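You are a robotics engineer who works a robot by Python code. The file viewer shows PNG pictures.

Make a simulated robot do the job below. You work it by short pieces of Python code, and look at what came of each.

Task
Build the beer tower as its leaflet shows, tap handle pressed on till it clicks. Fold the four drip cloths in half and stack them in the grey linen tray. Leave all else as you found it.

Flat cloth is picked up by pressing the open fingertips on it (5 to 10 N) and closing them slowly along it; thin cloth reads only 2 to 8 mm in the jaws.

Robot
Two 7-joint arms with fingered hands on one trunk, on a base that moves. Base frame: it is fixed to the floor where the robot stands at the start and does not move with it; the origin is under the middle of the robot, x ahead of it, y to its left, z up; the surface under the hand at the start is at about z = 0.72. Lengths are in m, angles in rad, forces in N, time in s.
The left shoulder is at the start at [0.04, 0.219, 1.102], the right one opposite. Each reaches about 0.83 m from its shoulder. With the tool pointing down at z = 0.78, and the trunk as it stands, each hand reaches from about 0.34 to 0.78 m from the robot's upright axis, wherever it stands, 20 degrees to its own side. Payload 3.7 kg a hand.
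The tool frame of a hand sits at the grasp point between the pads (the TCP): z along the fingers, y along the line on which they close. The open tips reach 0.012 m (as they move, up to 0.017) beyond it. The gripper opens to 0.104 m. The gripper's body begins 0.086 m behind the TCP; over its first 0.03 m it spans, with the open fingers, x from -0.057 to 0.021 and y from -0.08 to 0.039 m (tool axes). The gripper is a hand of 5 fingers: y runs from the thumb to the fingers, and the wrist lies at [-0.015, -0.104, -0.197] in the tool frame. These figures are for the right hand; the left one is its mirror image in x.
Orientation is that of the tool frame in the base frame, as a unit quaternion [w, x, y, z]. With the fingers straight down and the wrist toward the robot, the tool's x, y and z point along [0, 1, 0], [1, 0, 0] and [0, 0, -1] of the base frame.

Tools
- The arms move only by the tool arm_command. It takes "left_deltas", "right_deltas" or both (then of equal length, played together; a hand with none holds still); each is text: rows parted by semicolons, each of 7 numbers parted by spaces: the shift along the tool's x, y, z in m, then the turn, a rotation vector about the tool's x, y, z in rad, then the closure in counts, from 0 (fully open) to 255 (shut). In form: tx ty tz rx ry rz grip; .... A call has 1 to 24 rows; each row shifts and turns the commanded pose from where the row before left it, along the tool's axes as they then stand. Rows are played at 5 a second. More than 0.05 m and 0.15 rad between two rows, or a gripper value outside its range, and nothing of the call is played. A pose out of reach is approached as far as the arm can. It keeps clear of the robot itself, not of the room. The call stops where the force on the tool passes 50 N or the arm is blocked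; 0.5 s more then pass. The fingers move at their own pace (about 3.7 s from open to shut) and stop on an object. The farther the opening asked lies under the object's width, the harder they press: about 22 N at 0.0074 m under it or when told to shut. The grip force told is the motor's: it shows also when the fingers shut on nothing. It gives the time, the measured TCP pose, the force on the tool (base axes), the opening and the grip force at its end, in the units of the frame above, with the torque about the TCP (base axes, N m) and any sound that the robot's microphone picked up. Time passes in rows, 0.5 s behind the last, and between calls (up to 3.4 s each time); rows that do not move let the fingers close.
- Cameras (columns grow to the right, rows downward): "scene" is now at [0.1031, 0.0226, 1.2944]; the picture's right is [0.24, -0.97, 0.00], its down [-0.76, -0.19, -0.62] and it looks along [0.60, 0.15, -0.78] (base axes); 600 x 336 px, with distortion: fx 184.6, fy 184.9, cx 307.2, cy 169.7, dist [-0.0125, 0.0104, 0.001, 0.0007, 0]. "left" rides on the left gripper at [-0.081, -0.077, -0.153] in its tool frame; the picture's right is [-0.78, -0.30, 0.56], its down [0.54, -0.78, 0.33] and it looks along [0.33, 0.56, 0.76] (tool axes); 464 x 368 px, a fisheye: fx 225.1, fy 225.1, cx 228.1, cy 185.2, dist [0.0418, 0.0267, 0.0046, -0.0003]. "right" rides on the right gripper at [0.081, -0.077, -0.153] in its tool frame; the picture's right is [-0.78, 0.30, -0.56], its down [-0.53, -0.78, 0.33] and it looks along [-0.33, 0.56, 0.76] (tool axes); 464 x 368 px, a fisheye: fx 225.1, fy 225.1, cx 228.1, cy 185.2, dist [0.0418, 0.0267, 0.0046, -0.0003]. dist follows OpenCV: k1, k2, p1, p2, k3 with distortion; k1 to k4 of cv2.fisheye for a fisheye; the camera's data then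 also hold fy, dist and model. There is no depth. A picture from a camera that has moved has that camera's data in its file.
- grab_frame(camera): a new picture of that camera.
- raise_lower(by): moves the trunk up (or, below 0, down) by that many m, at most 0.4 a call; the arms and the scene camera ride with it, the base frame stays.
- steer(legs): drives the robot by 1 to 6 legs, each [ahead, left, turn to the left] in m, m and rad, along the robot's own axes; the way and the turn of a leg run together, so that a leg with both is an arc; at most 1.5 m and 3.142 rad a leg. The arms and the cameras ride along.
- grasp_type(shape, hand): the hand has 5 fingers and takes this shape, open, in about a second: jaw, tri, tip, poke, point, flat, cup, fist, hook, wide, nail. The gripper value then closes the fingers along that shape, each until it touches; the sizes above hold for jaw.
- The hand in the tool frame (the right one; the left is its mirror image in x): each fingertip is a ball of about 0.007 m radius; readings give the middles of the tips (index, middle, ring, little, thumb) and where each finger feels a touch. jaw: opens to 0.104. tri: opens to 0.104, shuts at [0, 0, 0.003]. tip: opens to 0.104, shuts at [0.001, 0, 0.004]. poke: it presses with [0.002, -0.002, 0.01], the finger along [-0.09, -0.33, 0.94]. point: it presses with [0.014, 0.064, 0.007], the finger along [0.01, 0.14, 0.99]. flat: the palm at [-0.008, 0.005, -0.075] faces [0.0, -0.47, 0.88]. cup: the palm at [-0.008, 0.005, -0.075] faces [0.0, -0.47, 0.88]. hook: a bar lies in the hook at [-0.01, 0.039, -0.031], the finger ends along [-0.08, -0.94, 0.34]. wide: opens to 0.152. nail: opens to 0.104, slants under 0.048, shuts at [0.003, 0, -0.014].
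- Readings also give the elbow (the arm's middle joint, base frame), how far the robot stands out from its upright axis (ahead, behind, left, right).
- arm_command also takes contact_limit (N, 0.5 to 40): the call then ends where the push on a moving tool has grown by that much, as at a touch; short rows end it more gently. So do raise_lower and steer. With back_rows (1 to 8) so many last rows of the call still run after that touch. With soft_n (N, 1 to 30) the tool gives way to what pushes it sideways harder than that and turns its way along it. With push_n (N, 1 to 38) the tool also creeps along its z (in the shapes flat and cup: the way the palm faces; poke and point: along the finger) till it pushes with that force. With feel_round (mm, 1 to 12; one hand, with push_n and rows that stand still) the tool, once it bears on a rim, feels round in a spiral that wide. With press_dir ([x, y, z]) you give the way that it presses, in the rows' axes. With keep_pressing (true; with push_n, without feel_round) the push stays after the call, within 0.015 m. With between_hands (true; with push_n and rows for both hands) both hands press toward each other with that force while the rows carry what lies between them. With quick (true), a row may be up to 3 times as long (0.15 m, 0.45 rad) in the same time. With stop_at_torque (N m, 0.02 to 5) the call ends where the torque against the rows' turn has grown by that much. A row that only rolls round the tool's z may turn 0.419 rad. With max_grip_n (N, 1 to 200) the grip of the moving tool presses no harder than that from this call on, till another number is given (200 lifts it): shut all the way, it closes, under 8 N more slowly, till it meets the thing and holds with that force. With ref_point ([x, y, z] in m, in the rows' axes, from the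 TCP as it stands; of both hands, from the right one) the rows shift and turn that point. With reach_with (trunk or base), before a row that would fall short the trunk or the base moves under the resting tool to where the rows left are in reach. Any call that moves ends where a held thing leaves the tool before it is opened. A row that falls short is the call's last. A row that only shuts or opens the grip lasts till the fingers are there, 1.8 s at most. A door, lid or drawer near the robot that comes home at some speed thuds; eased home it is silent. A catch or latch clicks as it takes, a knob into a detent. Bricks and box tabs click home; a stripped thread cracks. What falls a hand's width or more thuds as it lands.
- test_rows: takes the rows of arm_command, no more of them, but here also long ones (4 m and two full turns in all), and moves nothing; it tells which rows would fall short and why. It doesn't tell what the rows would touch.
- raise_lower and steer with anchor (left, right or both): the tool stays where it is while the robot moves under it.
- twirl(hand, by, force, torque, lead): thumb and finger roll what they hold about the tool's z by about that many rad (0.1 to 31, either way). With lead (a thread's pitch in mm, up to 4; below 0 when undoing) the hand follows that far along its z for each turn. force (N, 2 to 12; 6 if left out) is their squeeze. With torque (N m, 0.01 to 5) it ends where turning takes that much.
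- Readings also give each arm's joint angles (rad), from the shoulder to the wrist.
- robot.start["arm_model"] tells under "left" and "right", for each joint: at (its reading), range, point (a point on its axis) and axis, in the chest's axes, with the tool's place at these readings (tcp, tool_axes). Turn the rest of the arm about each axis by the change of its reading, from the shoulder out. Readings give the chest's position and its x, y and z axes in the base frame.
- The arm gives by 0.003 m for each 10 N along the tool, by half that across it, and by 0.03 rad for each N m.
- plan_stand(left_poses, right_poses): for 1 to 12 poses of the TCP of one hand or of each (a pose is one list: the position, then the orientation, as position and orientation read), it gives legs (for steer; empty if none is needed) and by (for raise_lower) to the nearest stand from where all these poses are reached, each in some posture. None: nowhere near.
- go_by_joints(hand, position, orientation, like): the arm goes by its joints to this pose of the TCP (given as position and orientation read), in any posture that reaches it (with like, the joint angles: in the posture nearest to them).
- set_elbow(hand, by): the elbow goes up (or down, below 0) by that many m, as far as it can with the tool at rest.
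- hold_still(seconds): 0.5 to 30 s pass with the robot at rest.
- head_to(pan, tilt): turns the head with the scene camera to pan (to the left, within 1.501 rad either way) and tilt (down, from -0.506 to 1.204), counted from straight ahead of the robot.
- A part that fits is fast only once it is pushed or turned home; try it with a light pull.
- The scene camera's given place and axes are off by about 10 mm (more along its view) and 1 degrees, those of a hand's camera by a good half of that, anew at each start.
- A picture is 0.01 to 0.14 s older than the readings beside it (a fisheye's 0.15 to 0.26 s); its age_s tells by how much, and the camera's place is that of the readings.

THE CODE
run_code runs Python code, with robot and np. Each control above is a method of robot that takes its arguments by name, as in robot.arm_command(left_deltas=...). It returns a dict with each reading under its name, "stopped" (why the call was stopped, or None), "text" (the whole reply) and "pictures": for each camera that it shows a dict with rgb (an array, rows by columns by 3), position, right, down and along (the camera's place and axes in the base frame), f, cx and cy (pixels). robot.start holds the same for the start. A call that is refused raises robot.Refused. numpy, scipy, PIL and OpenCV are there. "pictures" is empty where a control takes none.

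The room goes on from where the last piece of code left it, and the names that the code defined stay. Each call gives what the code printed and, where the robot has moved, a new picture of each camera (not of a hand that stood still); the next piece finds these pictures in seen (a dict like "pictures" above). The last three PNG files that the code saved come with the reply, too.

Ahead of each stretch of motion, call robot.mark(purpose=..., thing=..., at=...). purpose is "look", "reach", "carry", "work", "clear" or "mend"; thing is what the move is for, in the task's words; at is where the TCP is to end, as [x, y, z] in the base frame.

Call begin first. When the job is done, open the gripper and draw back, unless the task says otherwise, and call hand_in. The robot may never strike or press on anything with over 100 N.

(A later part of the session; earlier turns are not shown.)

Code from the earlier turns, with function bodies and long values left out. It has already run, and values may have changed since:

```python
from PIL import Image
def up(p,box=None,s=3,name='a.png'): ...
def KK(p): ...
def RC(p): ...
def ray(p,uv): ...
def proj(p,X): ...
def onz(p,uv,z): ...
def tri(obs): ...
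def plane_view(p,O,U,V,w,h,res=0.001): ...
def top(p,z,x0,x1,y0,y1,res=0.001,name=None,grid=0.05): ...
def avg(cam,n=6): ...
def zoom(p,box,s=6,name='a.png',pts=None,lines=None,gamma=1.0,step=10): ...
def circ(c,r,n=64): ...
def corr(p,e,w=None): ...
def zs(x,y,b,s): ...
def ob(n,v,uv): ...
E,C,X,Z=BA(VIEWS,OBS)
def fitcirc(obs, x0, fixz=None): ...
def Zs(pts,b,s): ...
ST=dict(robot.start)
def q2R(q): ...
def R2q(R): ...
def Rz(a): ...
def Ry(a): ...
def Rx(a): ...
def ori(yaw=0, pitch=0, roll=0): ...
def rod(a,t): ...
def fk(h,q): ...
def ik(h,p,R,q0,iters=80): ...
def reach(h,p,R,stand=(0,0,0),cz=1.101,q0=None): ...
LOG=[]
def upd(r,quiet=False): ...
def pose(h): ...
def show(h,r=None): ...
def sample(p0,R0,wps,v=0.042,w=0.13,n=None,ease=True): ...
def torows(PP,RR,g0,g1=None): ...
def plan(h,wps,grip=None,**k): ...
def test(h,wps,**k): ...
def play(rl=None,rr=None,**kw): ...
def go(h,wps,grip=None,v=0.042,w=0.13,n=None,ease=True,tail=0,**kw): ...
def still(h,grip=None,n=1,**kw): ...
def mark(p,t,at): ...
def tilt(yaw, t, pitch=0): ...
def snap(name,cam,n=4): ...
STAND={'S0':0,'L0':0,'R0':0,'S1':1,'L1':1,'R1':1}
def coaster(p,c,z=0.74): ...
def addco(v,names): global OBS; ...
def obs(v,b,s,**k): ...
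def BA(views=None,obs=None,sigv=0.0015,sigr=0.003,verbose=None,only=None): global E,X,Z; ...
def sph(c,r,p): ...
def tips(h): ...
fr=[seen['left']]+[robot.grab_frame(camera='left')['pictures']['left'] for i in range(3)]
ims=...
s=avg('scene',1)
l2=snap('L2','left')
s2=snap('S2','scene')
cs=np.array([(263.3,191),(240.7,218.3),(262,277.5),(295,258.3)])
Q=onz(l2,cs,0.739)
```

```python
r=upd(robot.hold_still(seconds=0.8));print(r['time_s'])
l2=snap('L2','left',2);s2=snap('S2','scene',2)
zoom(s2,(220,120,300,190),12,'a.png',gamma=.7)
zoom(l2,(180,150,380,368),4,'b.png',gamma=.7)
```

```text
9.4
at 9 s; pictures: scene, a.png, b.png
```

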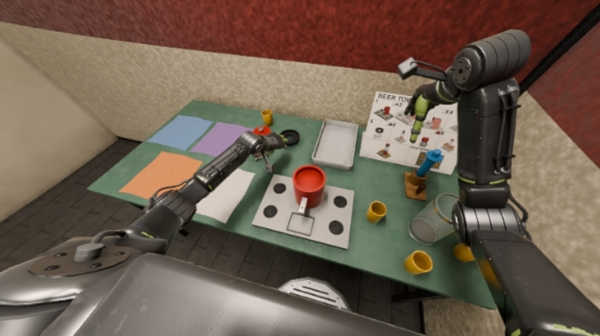

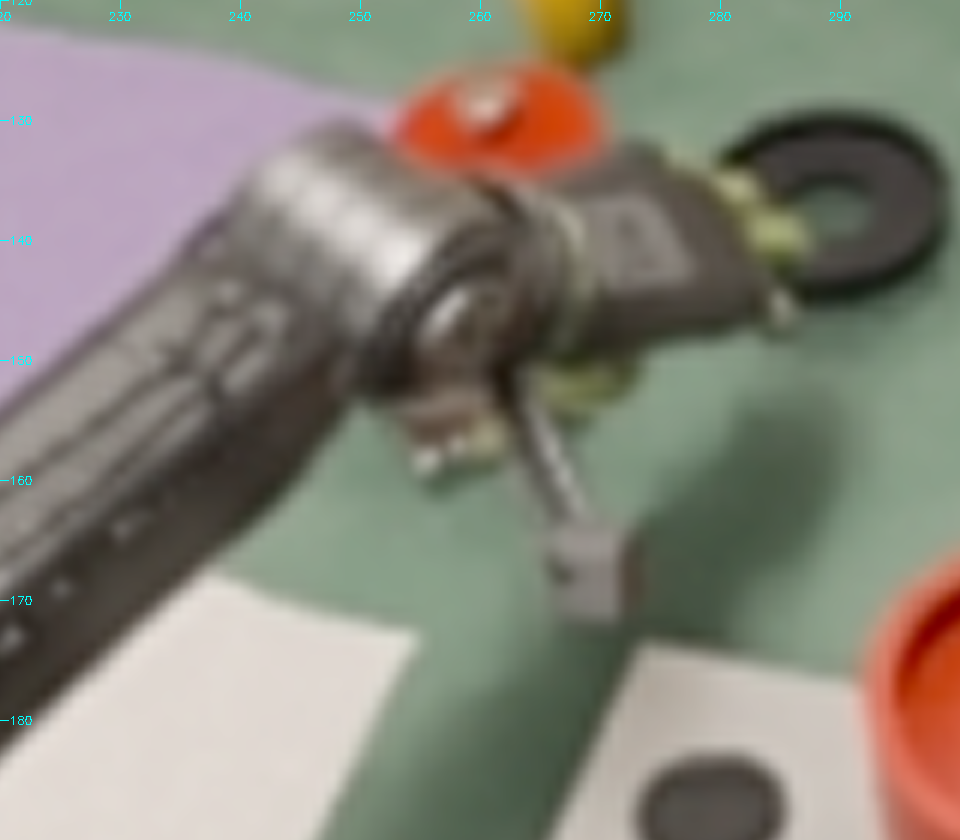

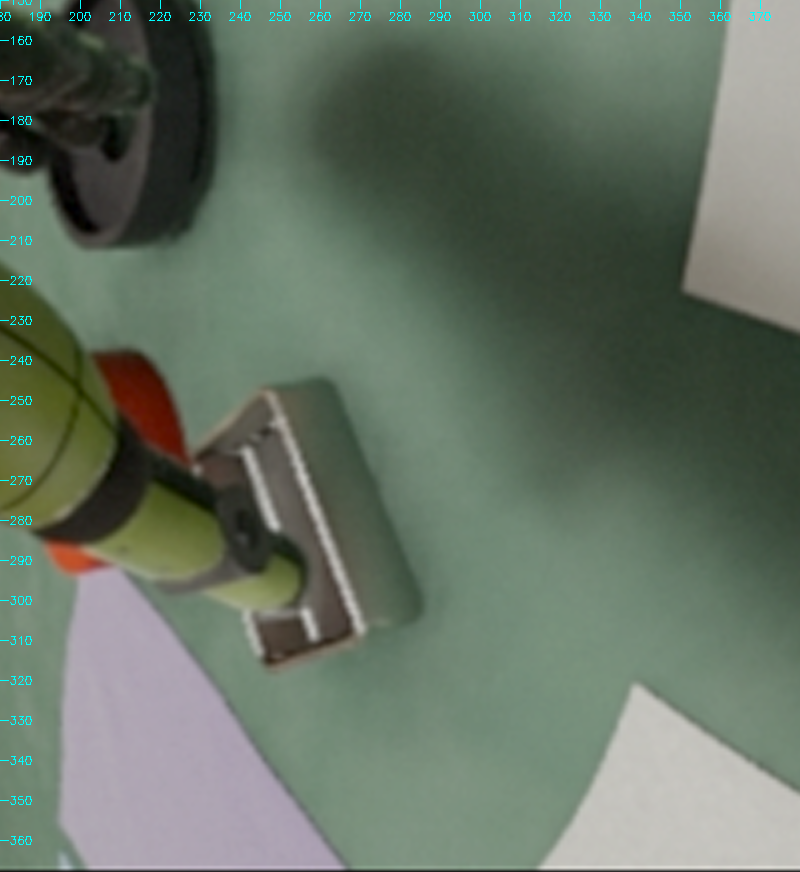

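```python
cs=Zs([(272,390),(365,634),(267,671)],(180,150),4)
Q=onz(l2,cs,0.7395);Q=np.vstack([Q,Q[0]+Q[2]-Q[1]]);print(Q,Q.mean(0),[np.linalg.norm(Q[i]-Q[(i+1)%4]) for i in range(4)])
print(np.degrees(np.arctan2(*(Q[0]-Q[1])[[1,0]])),np.degrees(np.arctan2(*(Q[2]-Q[1])[[1,0]]))-90)
print('bottom',onz(l2,Zs([(331,378),(425,612)],(180,150),4),0.7215))
zoom(s2,(235,130,290,175),16,'a.png',lines=[Q[[0,1,2,3,0]]+[0,.006,0]],gamma=.7)
l2b=avg('left',1);print(np.abs(l2b['rgb'].astype(int)-l2['rgb'])[230:330,220:300].mean())
top(l2,0.7395,0.65,0.80,0.54,0.70,0.0002,'b.png',grid=0.02)
```

```text
[[0.7341 0.5869 0.7395]
 [0.6774 0.6368 0.7395]
 [0.7157 0.68   0.7395]
 [0.7724 0.6301 0.7395]] [0.7249 0.6334 0.7395] [np.float64(0.0755468316271932), np.float64(0.05775720859760119), np.float64(0.07554683162719313), np.float64(0.05775720859760128)]
-41.393288681315425 -41.522651613151716
bottom [[0.7293 0.5836 0.7215]
 [0.6738 0.6332 0.7215]]
6.993291666666667
at 9 s; pictures: a.png, b.png
```

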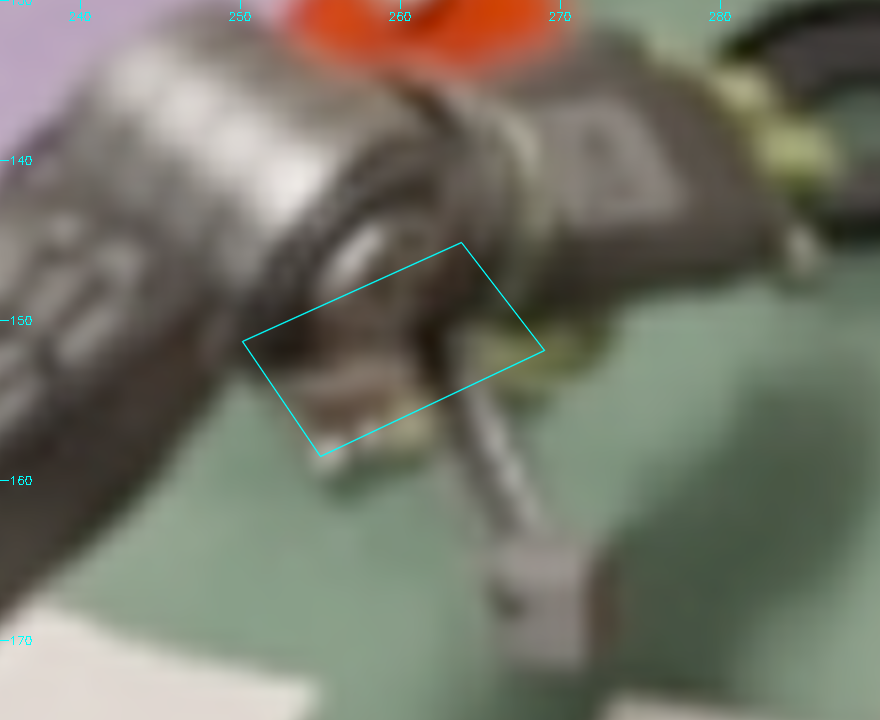

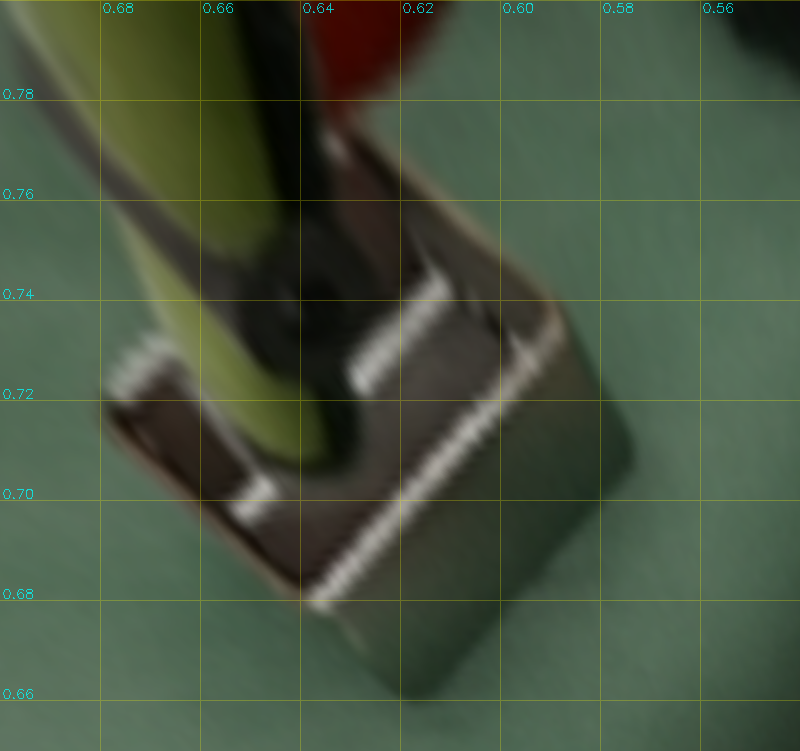

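```python
Q=onz(l2,cs,0.743);Q=np.vstack([Q,Q[0]+Q[2]-Q[1]]);dc=Q.mean(0);print(dc)
Rd=tilt(-41.5,30);xh=Rz(-41.5)@[0,1,0]
gp=np.r_[dc[:2],0.7365]-0.006*xh
mark('reach','drip tray',gp)
r=go('left',[(gp+[-0.003,-0.003,0.032],Rd)])
l3=snap('L3','left',2);STAND['L3']=1
zoom(l3,(180,150,380,368),4,'a.png',gamma=.7,lines=[Q[[0,1,2,3,0]],Q[[0,1,2,3,0]]-[0,0,.022]])
```

```text
[0.7204 0.6299 0.743 ]
left p [0.7129 0.6213 0.7704] F [-0.3, 0.5, -0.8] T [-0.07, -0.1, -0.03] open 0.1037 gf 0.2 elbow [0.2858, 0.6387, 1.007] q [0.679, 0.635, -0.656, 1.009, 0.902, -0.604, -0.822] t 11.2
    left joints allow a turn about the tool's z of: [0.698, -2.269]
at 11 s; pictures: scene, left, a.png
```

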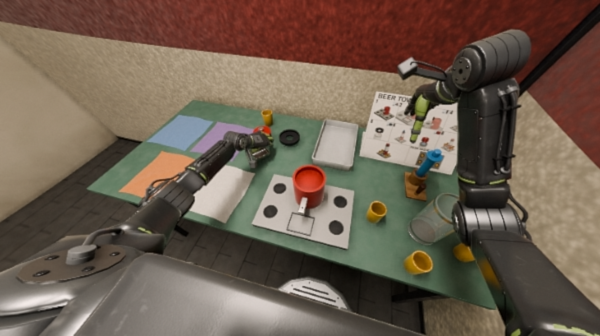

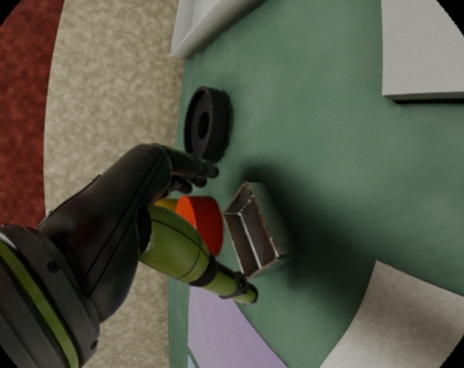

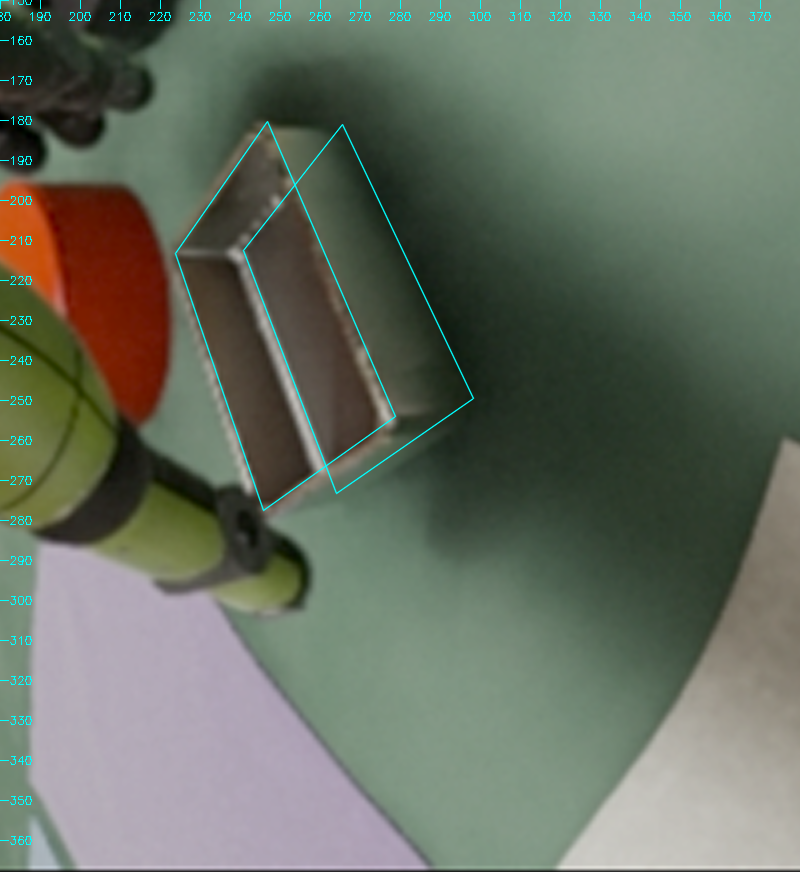

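```python
def cnt(w,W=0.104): return int(np.clip(round(255*(1-w/W)),0,255))
r=go('left',[(gp+[0,0.001,-0.0005],Rd)],grip=cnt(0.096),v=0.012)
r=still('left',cnt(0.062),2,max_grip_n=12)
print(ST['left_fingertips'])
```

```text
left p [0.7165 0.6267 0.7353] F [-0.7, 0.6, -0.7] T [-0.09, -0.13, -0.04] open 0.0965 gf 0.1 elbow [0.299, 0.6201, 1.0031] q [0.703, 0.567, -0.668, 0.822, 1.018, -0.518, -1.007] t 12.7
    left joints allow a turn about the tool's z of: [0.524, -1.047]
left p [0.7164 0.6267 0.7354] F [-1.0, 0.3, -0.3] T [-0.03, -0.08, 0.0] open 0.0823 gf 12.3 elbow [0.299, 0.6201, 1.0031] q [0.705, 0.567, -0.668, 0.822, 1.014, -0.52, -1.004] t 14.0
    left_mean force: [-0.89, 0.35, -0.61]
    left_touch: [[-0.0071, 0.0411, -0.0127], [0.0115, 0.0407, 0.0039], -, -, [-0.0001, -0.0388, 0.004]]
    right_mean force: [0.25, 0.14, 0.11]
    left joints allow a turn about the tool's z of: [0.524, -1.047]
[[-0.0054, 0.0478, 0.0057], [0.0109, 0.0456, 0.0039], [0.0282, 0.0445, 0.0], [0.0421, 0.0414, -0.012], [0.0004, -0.0438, 0.0035]]
at 14 s; pictures: scene, left
```

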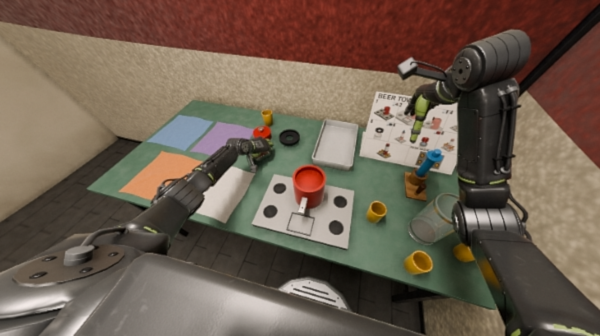

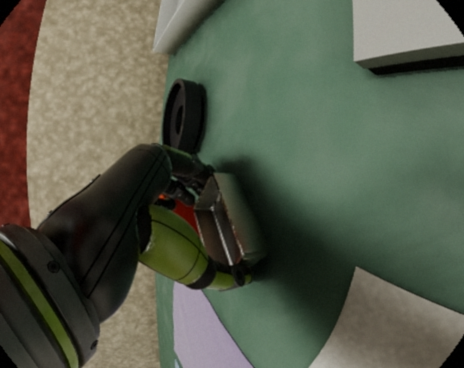

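```python
def ony(p,uv,y):
    d=ray(p,uv);t=(y-p['position'][1])/d[:,1];return (p['position']+d*t[:,None]).squeeze()
print('spout',ony(C['L1'],[(450,91.5),(449,73),(449,78.5)],0.345),ony(C['L0'],[(321,103),(314,81.5),(315.5,88)],0.345))
l4=snap('L4','left',2);STAND['L4']=1;PG=pose('left')
zoom(l4,(170,150,300,310),6,'a.png',gamma=.6)
mark('carry','drip tray',(0.412,0.343,0.754))
wp=[((0.70,0.627,0.785),None),((0.53,0.58,0.81),tilt(-65,30)),((0.41,0.44,0.79),tilt(-86,30)),((0.398,0.343,0.768),tilt(-90,30))]
test('left',wp)
r=go('left',wp)
l5=snap('L5','left',2);STAND['L5']=1
Fr=np.array([X['F_'+k] for k in('fl','fr','nr','nl','fl')])
zoom(l5,(150,120,330,340),5,'b.png',gamma=.7,lines=[Fr])
```

```text
spout [[0.431  0.345  0.7947]
 [0.4439 0.345  0.8343]
 [0.441  0.345  0.8224]] [[0.4468 0.345  0.7788]
 [0.4386 0.345  0.8407]
 [0.4441 0.345  0.8211]]
14 every row is in reach
left fingertips at the last pose, as now bent (base frame): [[0.395, 0.296, 0.762], [0.409, 0.298, 0.771], [0.421, 0.3, 0.783], [0.428, 0.303, 0.801], [0.399, 0.388, 0.765]]
left p [0.3979 0.3454 0.7698] F [0.1, 10.1, -2.0] T [-0.61, -0.13, 0.34] open 0.0808 gf 12.1 elbow [0.1281, 0.6799, 0.9741] q [0.017, 0.813, -0.782, 2.161, 0.604, -0.717, -0.824] t 17.3
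    left_touch: [[-0.0072, 0.042, -0.0128], [0.011, 0.042, 0.0039], -, [0.0452, 0.0369, -0.0228], [0.0003, -0.0379, 0.0041]]
    left joints allow a turn about the tool's z of: [3.84, -1.222]
at 17 s; pictures: scene, left, a.png, b.png
```

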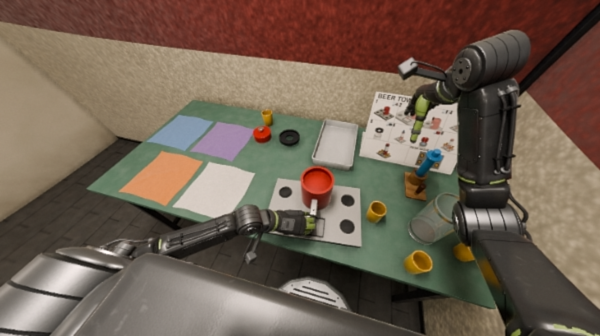

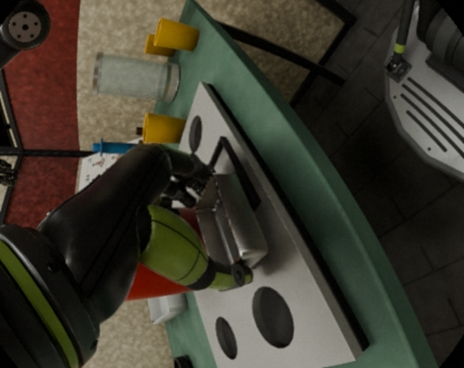

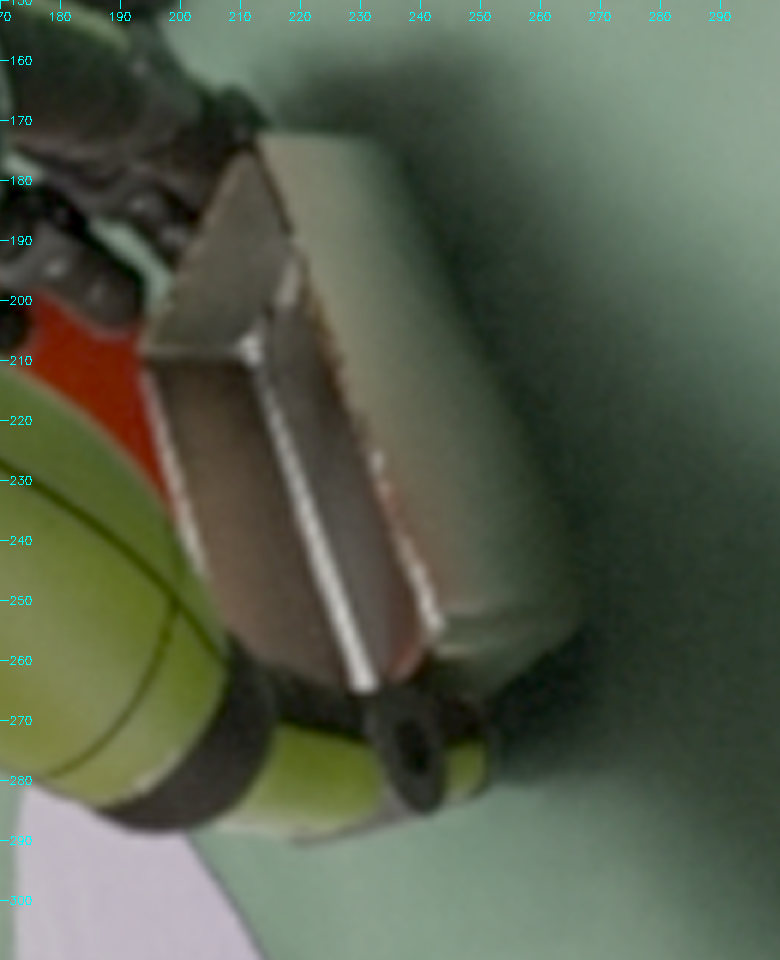

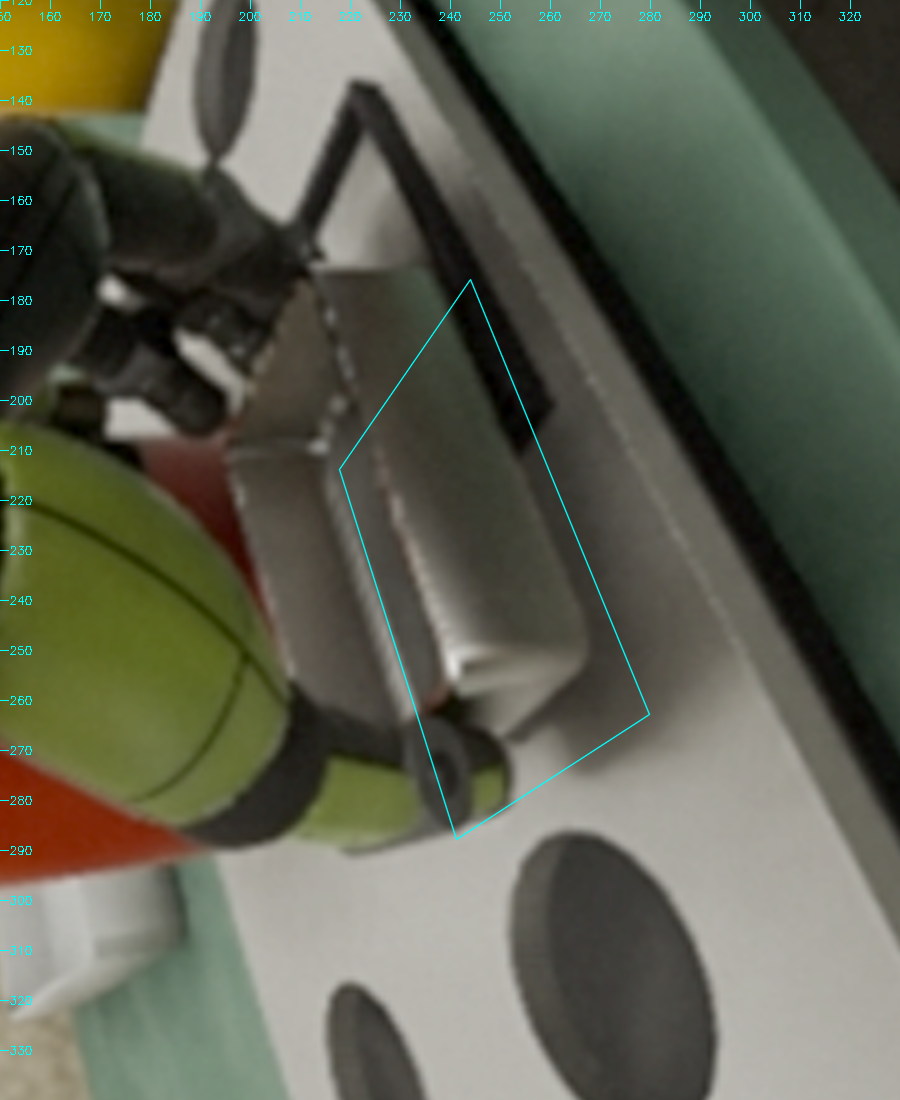

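```python
s3=snap('S3','scene',2);STAND['S3']=1;r3=snap('R3','right',2);STAND['R3']=1
top(s3,0.7385,0.33,0.66,0.03,0.56,0.0005,'a.png',grid=0.05)
top(r3,0.7385,0.33,0.66,0.03,0.56,0.0005,'b.png',grid=0.05)
top(l5,0.7385,0.33,0.66,0.03,0.56,0.0005,'c.png',grid=0.05)
```

```text
at 17 s; pictures: a.png, b.png, c.png
```

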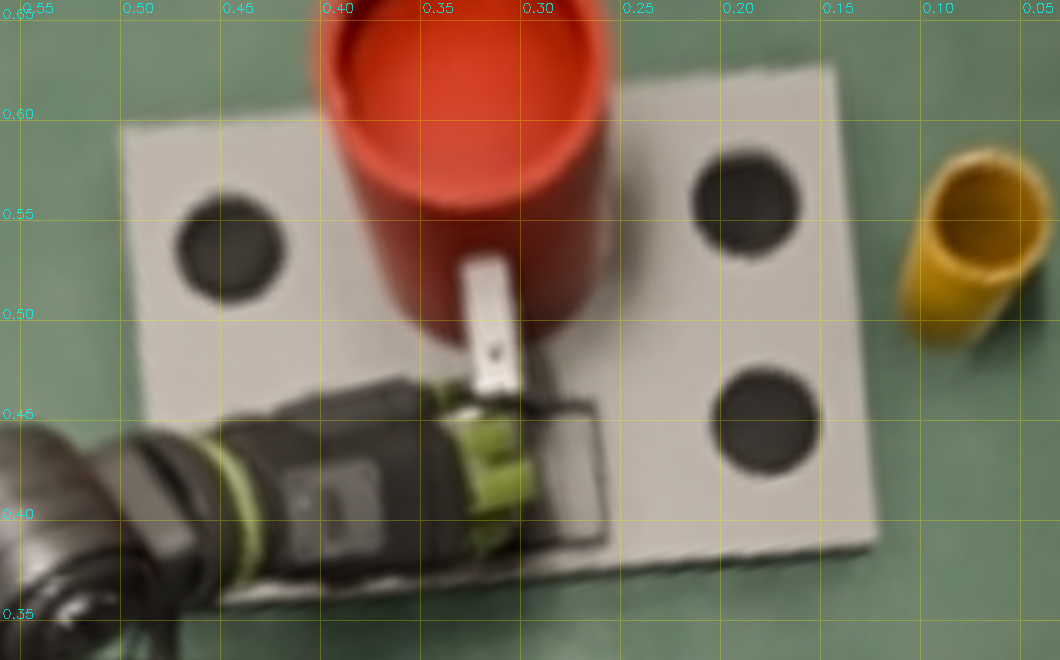

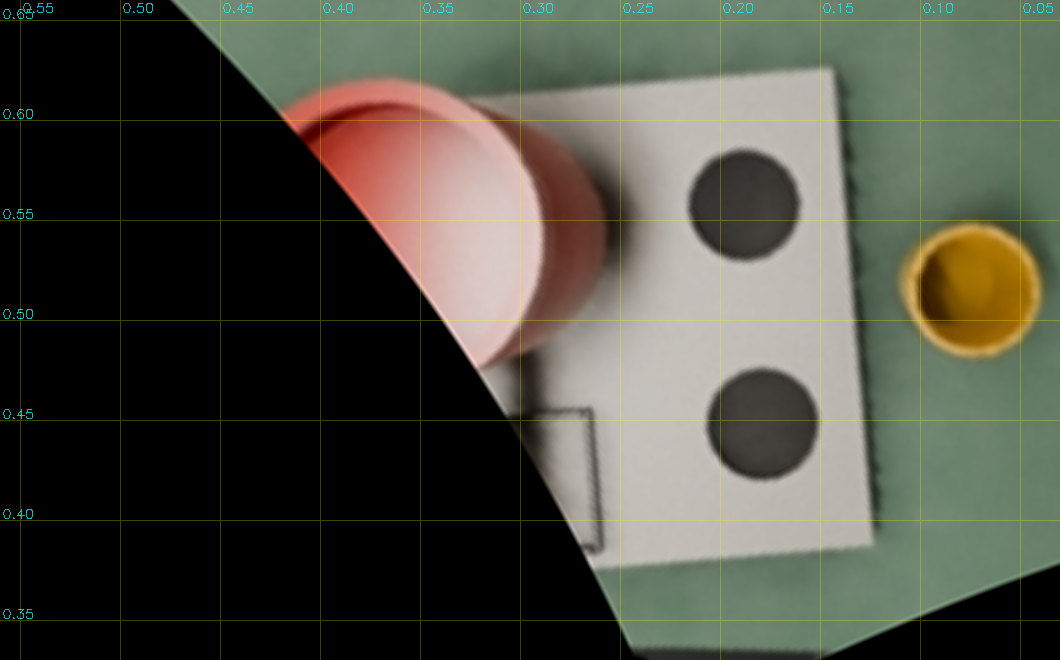

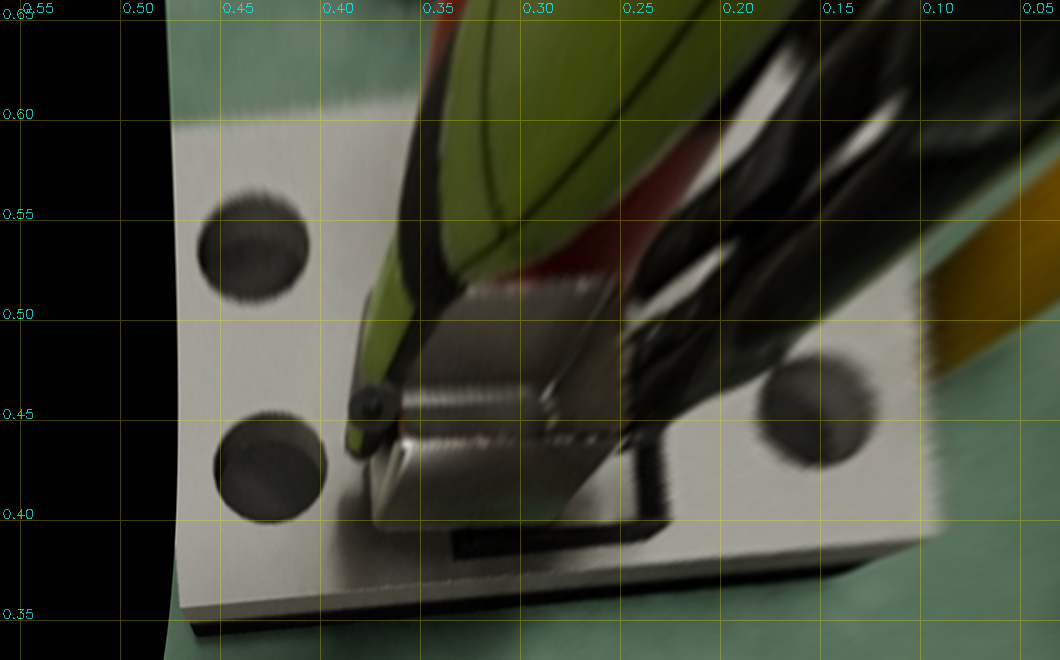

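```python
BOLD={n:X[n].copy() for n in X if n[:2] in('B_','F_')}
B0=np.array([0.4922,0.3446,0])
def board_fit(views_pts):
    A=[];Bq=[]
    for p,n,guess in views_pts:
        uv,rad=coaster(p,guess,0.7385);A.append(BOLD['B_c_'+n][:2]-B0[:2]);Bq.append(onz(p,uv,0.7385)[:2])
    A=np.array(A);Bq=np.array(Bq);a=A-A.mean(0);b=Bq-Bq.mean(0)
    th=np.arctan2((a[:,0]*b[:,1]-a[:,1]*b[:,0]).sum(),(a*b).sum());R2=Rz(np.degrees(th))[:2,:2]
    t=Bq.mean(0)-R2@A.mean(0);print('board',t,np.degrees(th),(A@R2.T+t-Bq).round(4).tolist());return np.r_[t,np.degrees(th)]
BP=board_fit([(s3,'fl',(.536,.445)),(s3,'fr',(.558,.187)),(s3,'nr',(.449,.177)),(r3,'fr',(.558,.187)),(r3,'nr',(.449,.177))])
def bw(p,bp=None):
    bp=BP if bp is None else bp
    return (np.array(p)-B0)@Rz(bp[2]).T+[bp[0],bp[1],0]
Fr0=np.array([BOLD['F_'+k] for k in('fl','fr','nr','nl')]);FC=bw(Fr0.mean(0));print(FC)
fw=Rz(BP[2])@[1,0,0]
Rp=tilt(-90+BP[2],30)
mark('mend','drip tray',(0.385,0.30,0.768))
t1=np.r_[(FC-0.032*fw)[:2],0.766]
r=go('left',[((0.393,0.352,0.769),None),((0.380,0.345,0.769),None),((0.379,0.312,0.768),Rp),(t1,Rp)],v=0.018)
l6=snap('L6','left',2);STAND['L6']=1
zoom(l6,(150,120,330,340),5,'b.png',gamma=.7,lines=[bw(Fr0[[0,1,2,3,0]])])
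top(l6,0.7385,0.33,0.66,0.03,0.56,0.0005,'c.png',grid=0.05)
```

```text
board [0.4921 0.3111] 5.428983312109669 [[0.0001, 0.0006], [-0.0002, 0.0002], [-0.0008, 0.0007], [0.0005, -0.0005], [0.0005, -0.001]]
[0.4179 0.3045 0.7422]
left p [0.3842 0.2986 0.7689] F [-2.1, 2.1, 6.2] T [-0.26, -0.19, 0.04] open 0.0805 gf 11.9 elbow [0.11, 0.626, 0.93] q [-0.049, 0.595, -0.785, 2.185, 0.332, -0.892, -0.716] t 19.1
    left_touch: [[-0.007, 0.0408, -0.0154], [0.0115, 0.0413, 0.0038], [0.025, 0.0412, 0.0057], -, [-0.0001, -0.0389, 0.0037]]
    left joints allow a turn about the tool's z of: [4.014, -1.047]
at 19 s; pictures: scene, left, b.png, c.png
```

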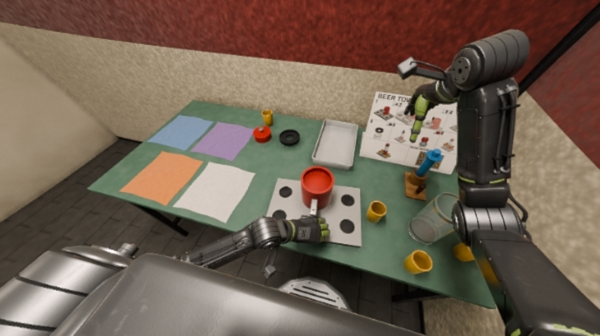

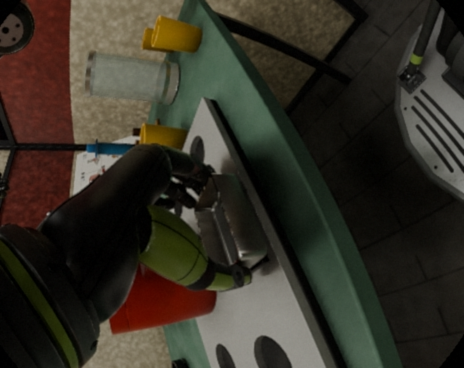

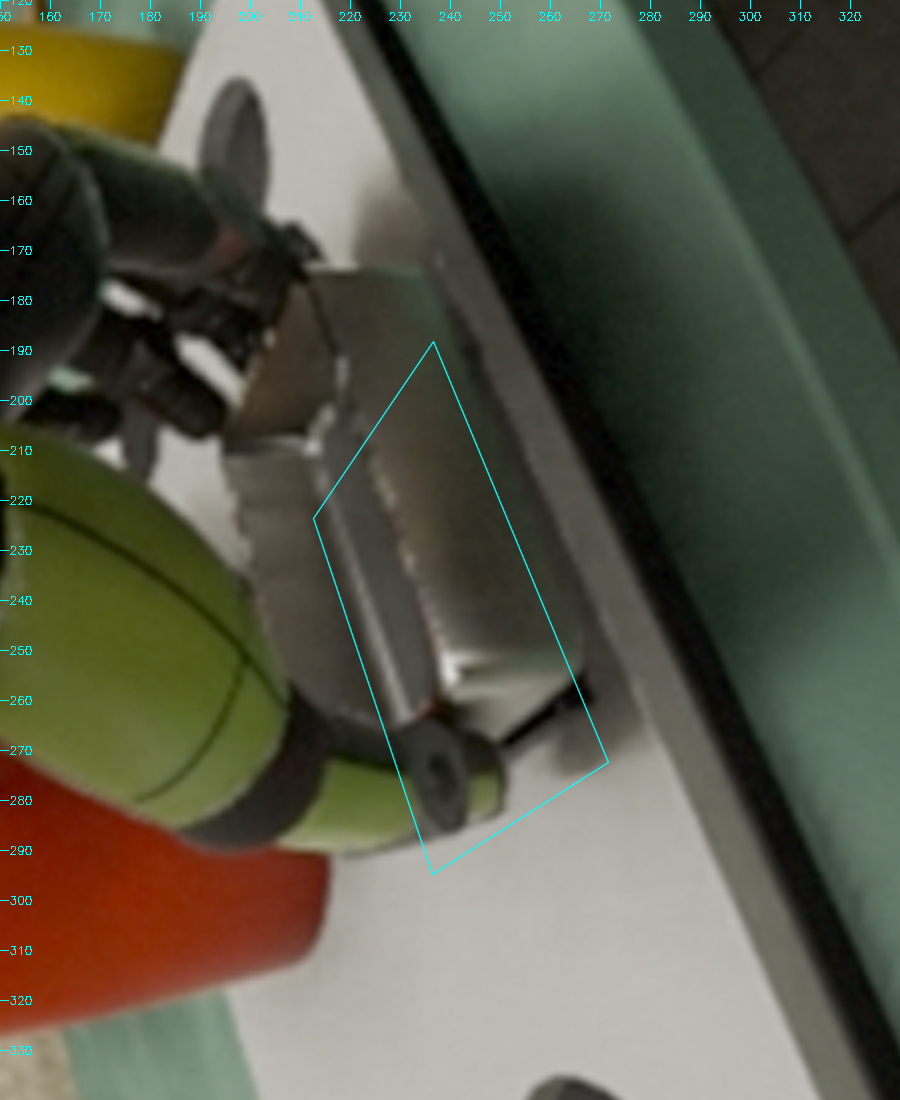

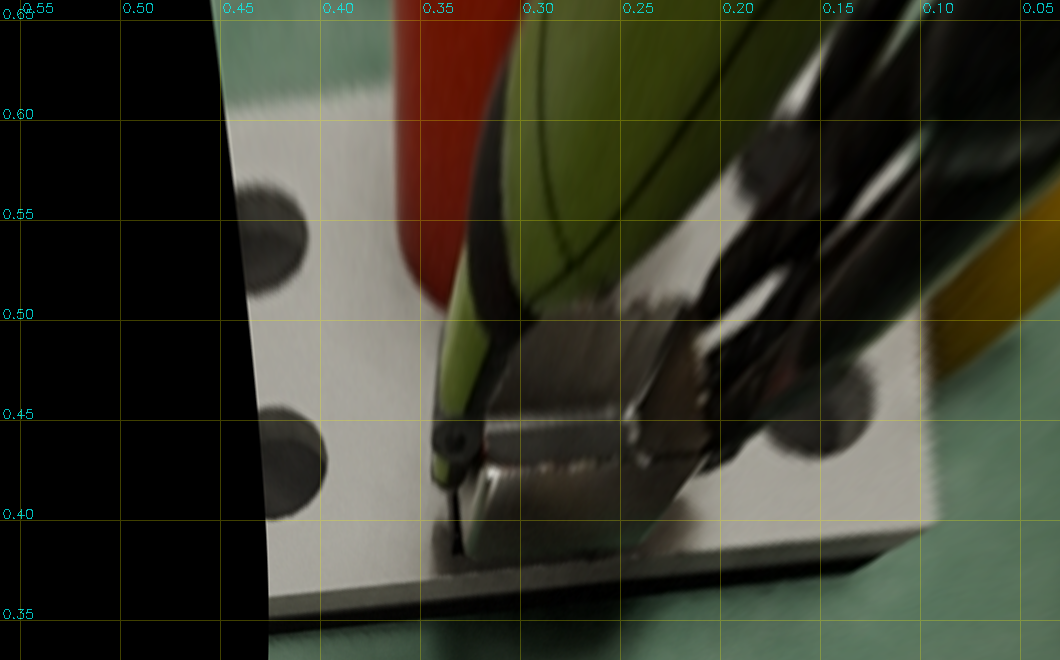

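```python
zoom(l5,(130,0,400,368),3.5,'a.png',gamma=.6,pts=proj(l5,np.vstack([bw(np.array(list(BOLD.values()))),X['cupA'],X['cupB'],X['cupC'],X['tubeTop']])))
zoom(l6,(70,0,400,368),3.5,'b.png',gamma=.6,pts=proj(l6,np.vstack([bw(np.array(list(BOLD.values()))),X['cupA'],X['cupB'],X['cupC'],X['tubeTop']])))
print(ST['left_orientation'],R2q(Rp),ST['chest position'],ST['chest axes'],ST['left_fingertips'])
```

```text
[-0.014, 0.965, 0.041, 0.259] [-0.012257435882434293, 0.964841988460831, 0.04574537348376265, 0.25852863163171824] [0.0709, 0.2411, 1.2007] [[1.0, 0.0018, -0.0008], [-0.0018, 1.0, -0.0003], [0.0008, 0.0003, 1.0]] [[-0.0046, 0.0468, 0.005], [0.0111, 0.0462, 0.0047], [0.0284, 0.0422, 0.0], [0.0425, 0.0455, -0.0127], [0.0005, -0.0442, 0.0023]]
at 19 s; pictures: a.png, b.png
```

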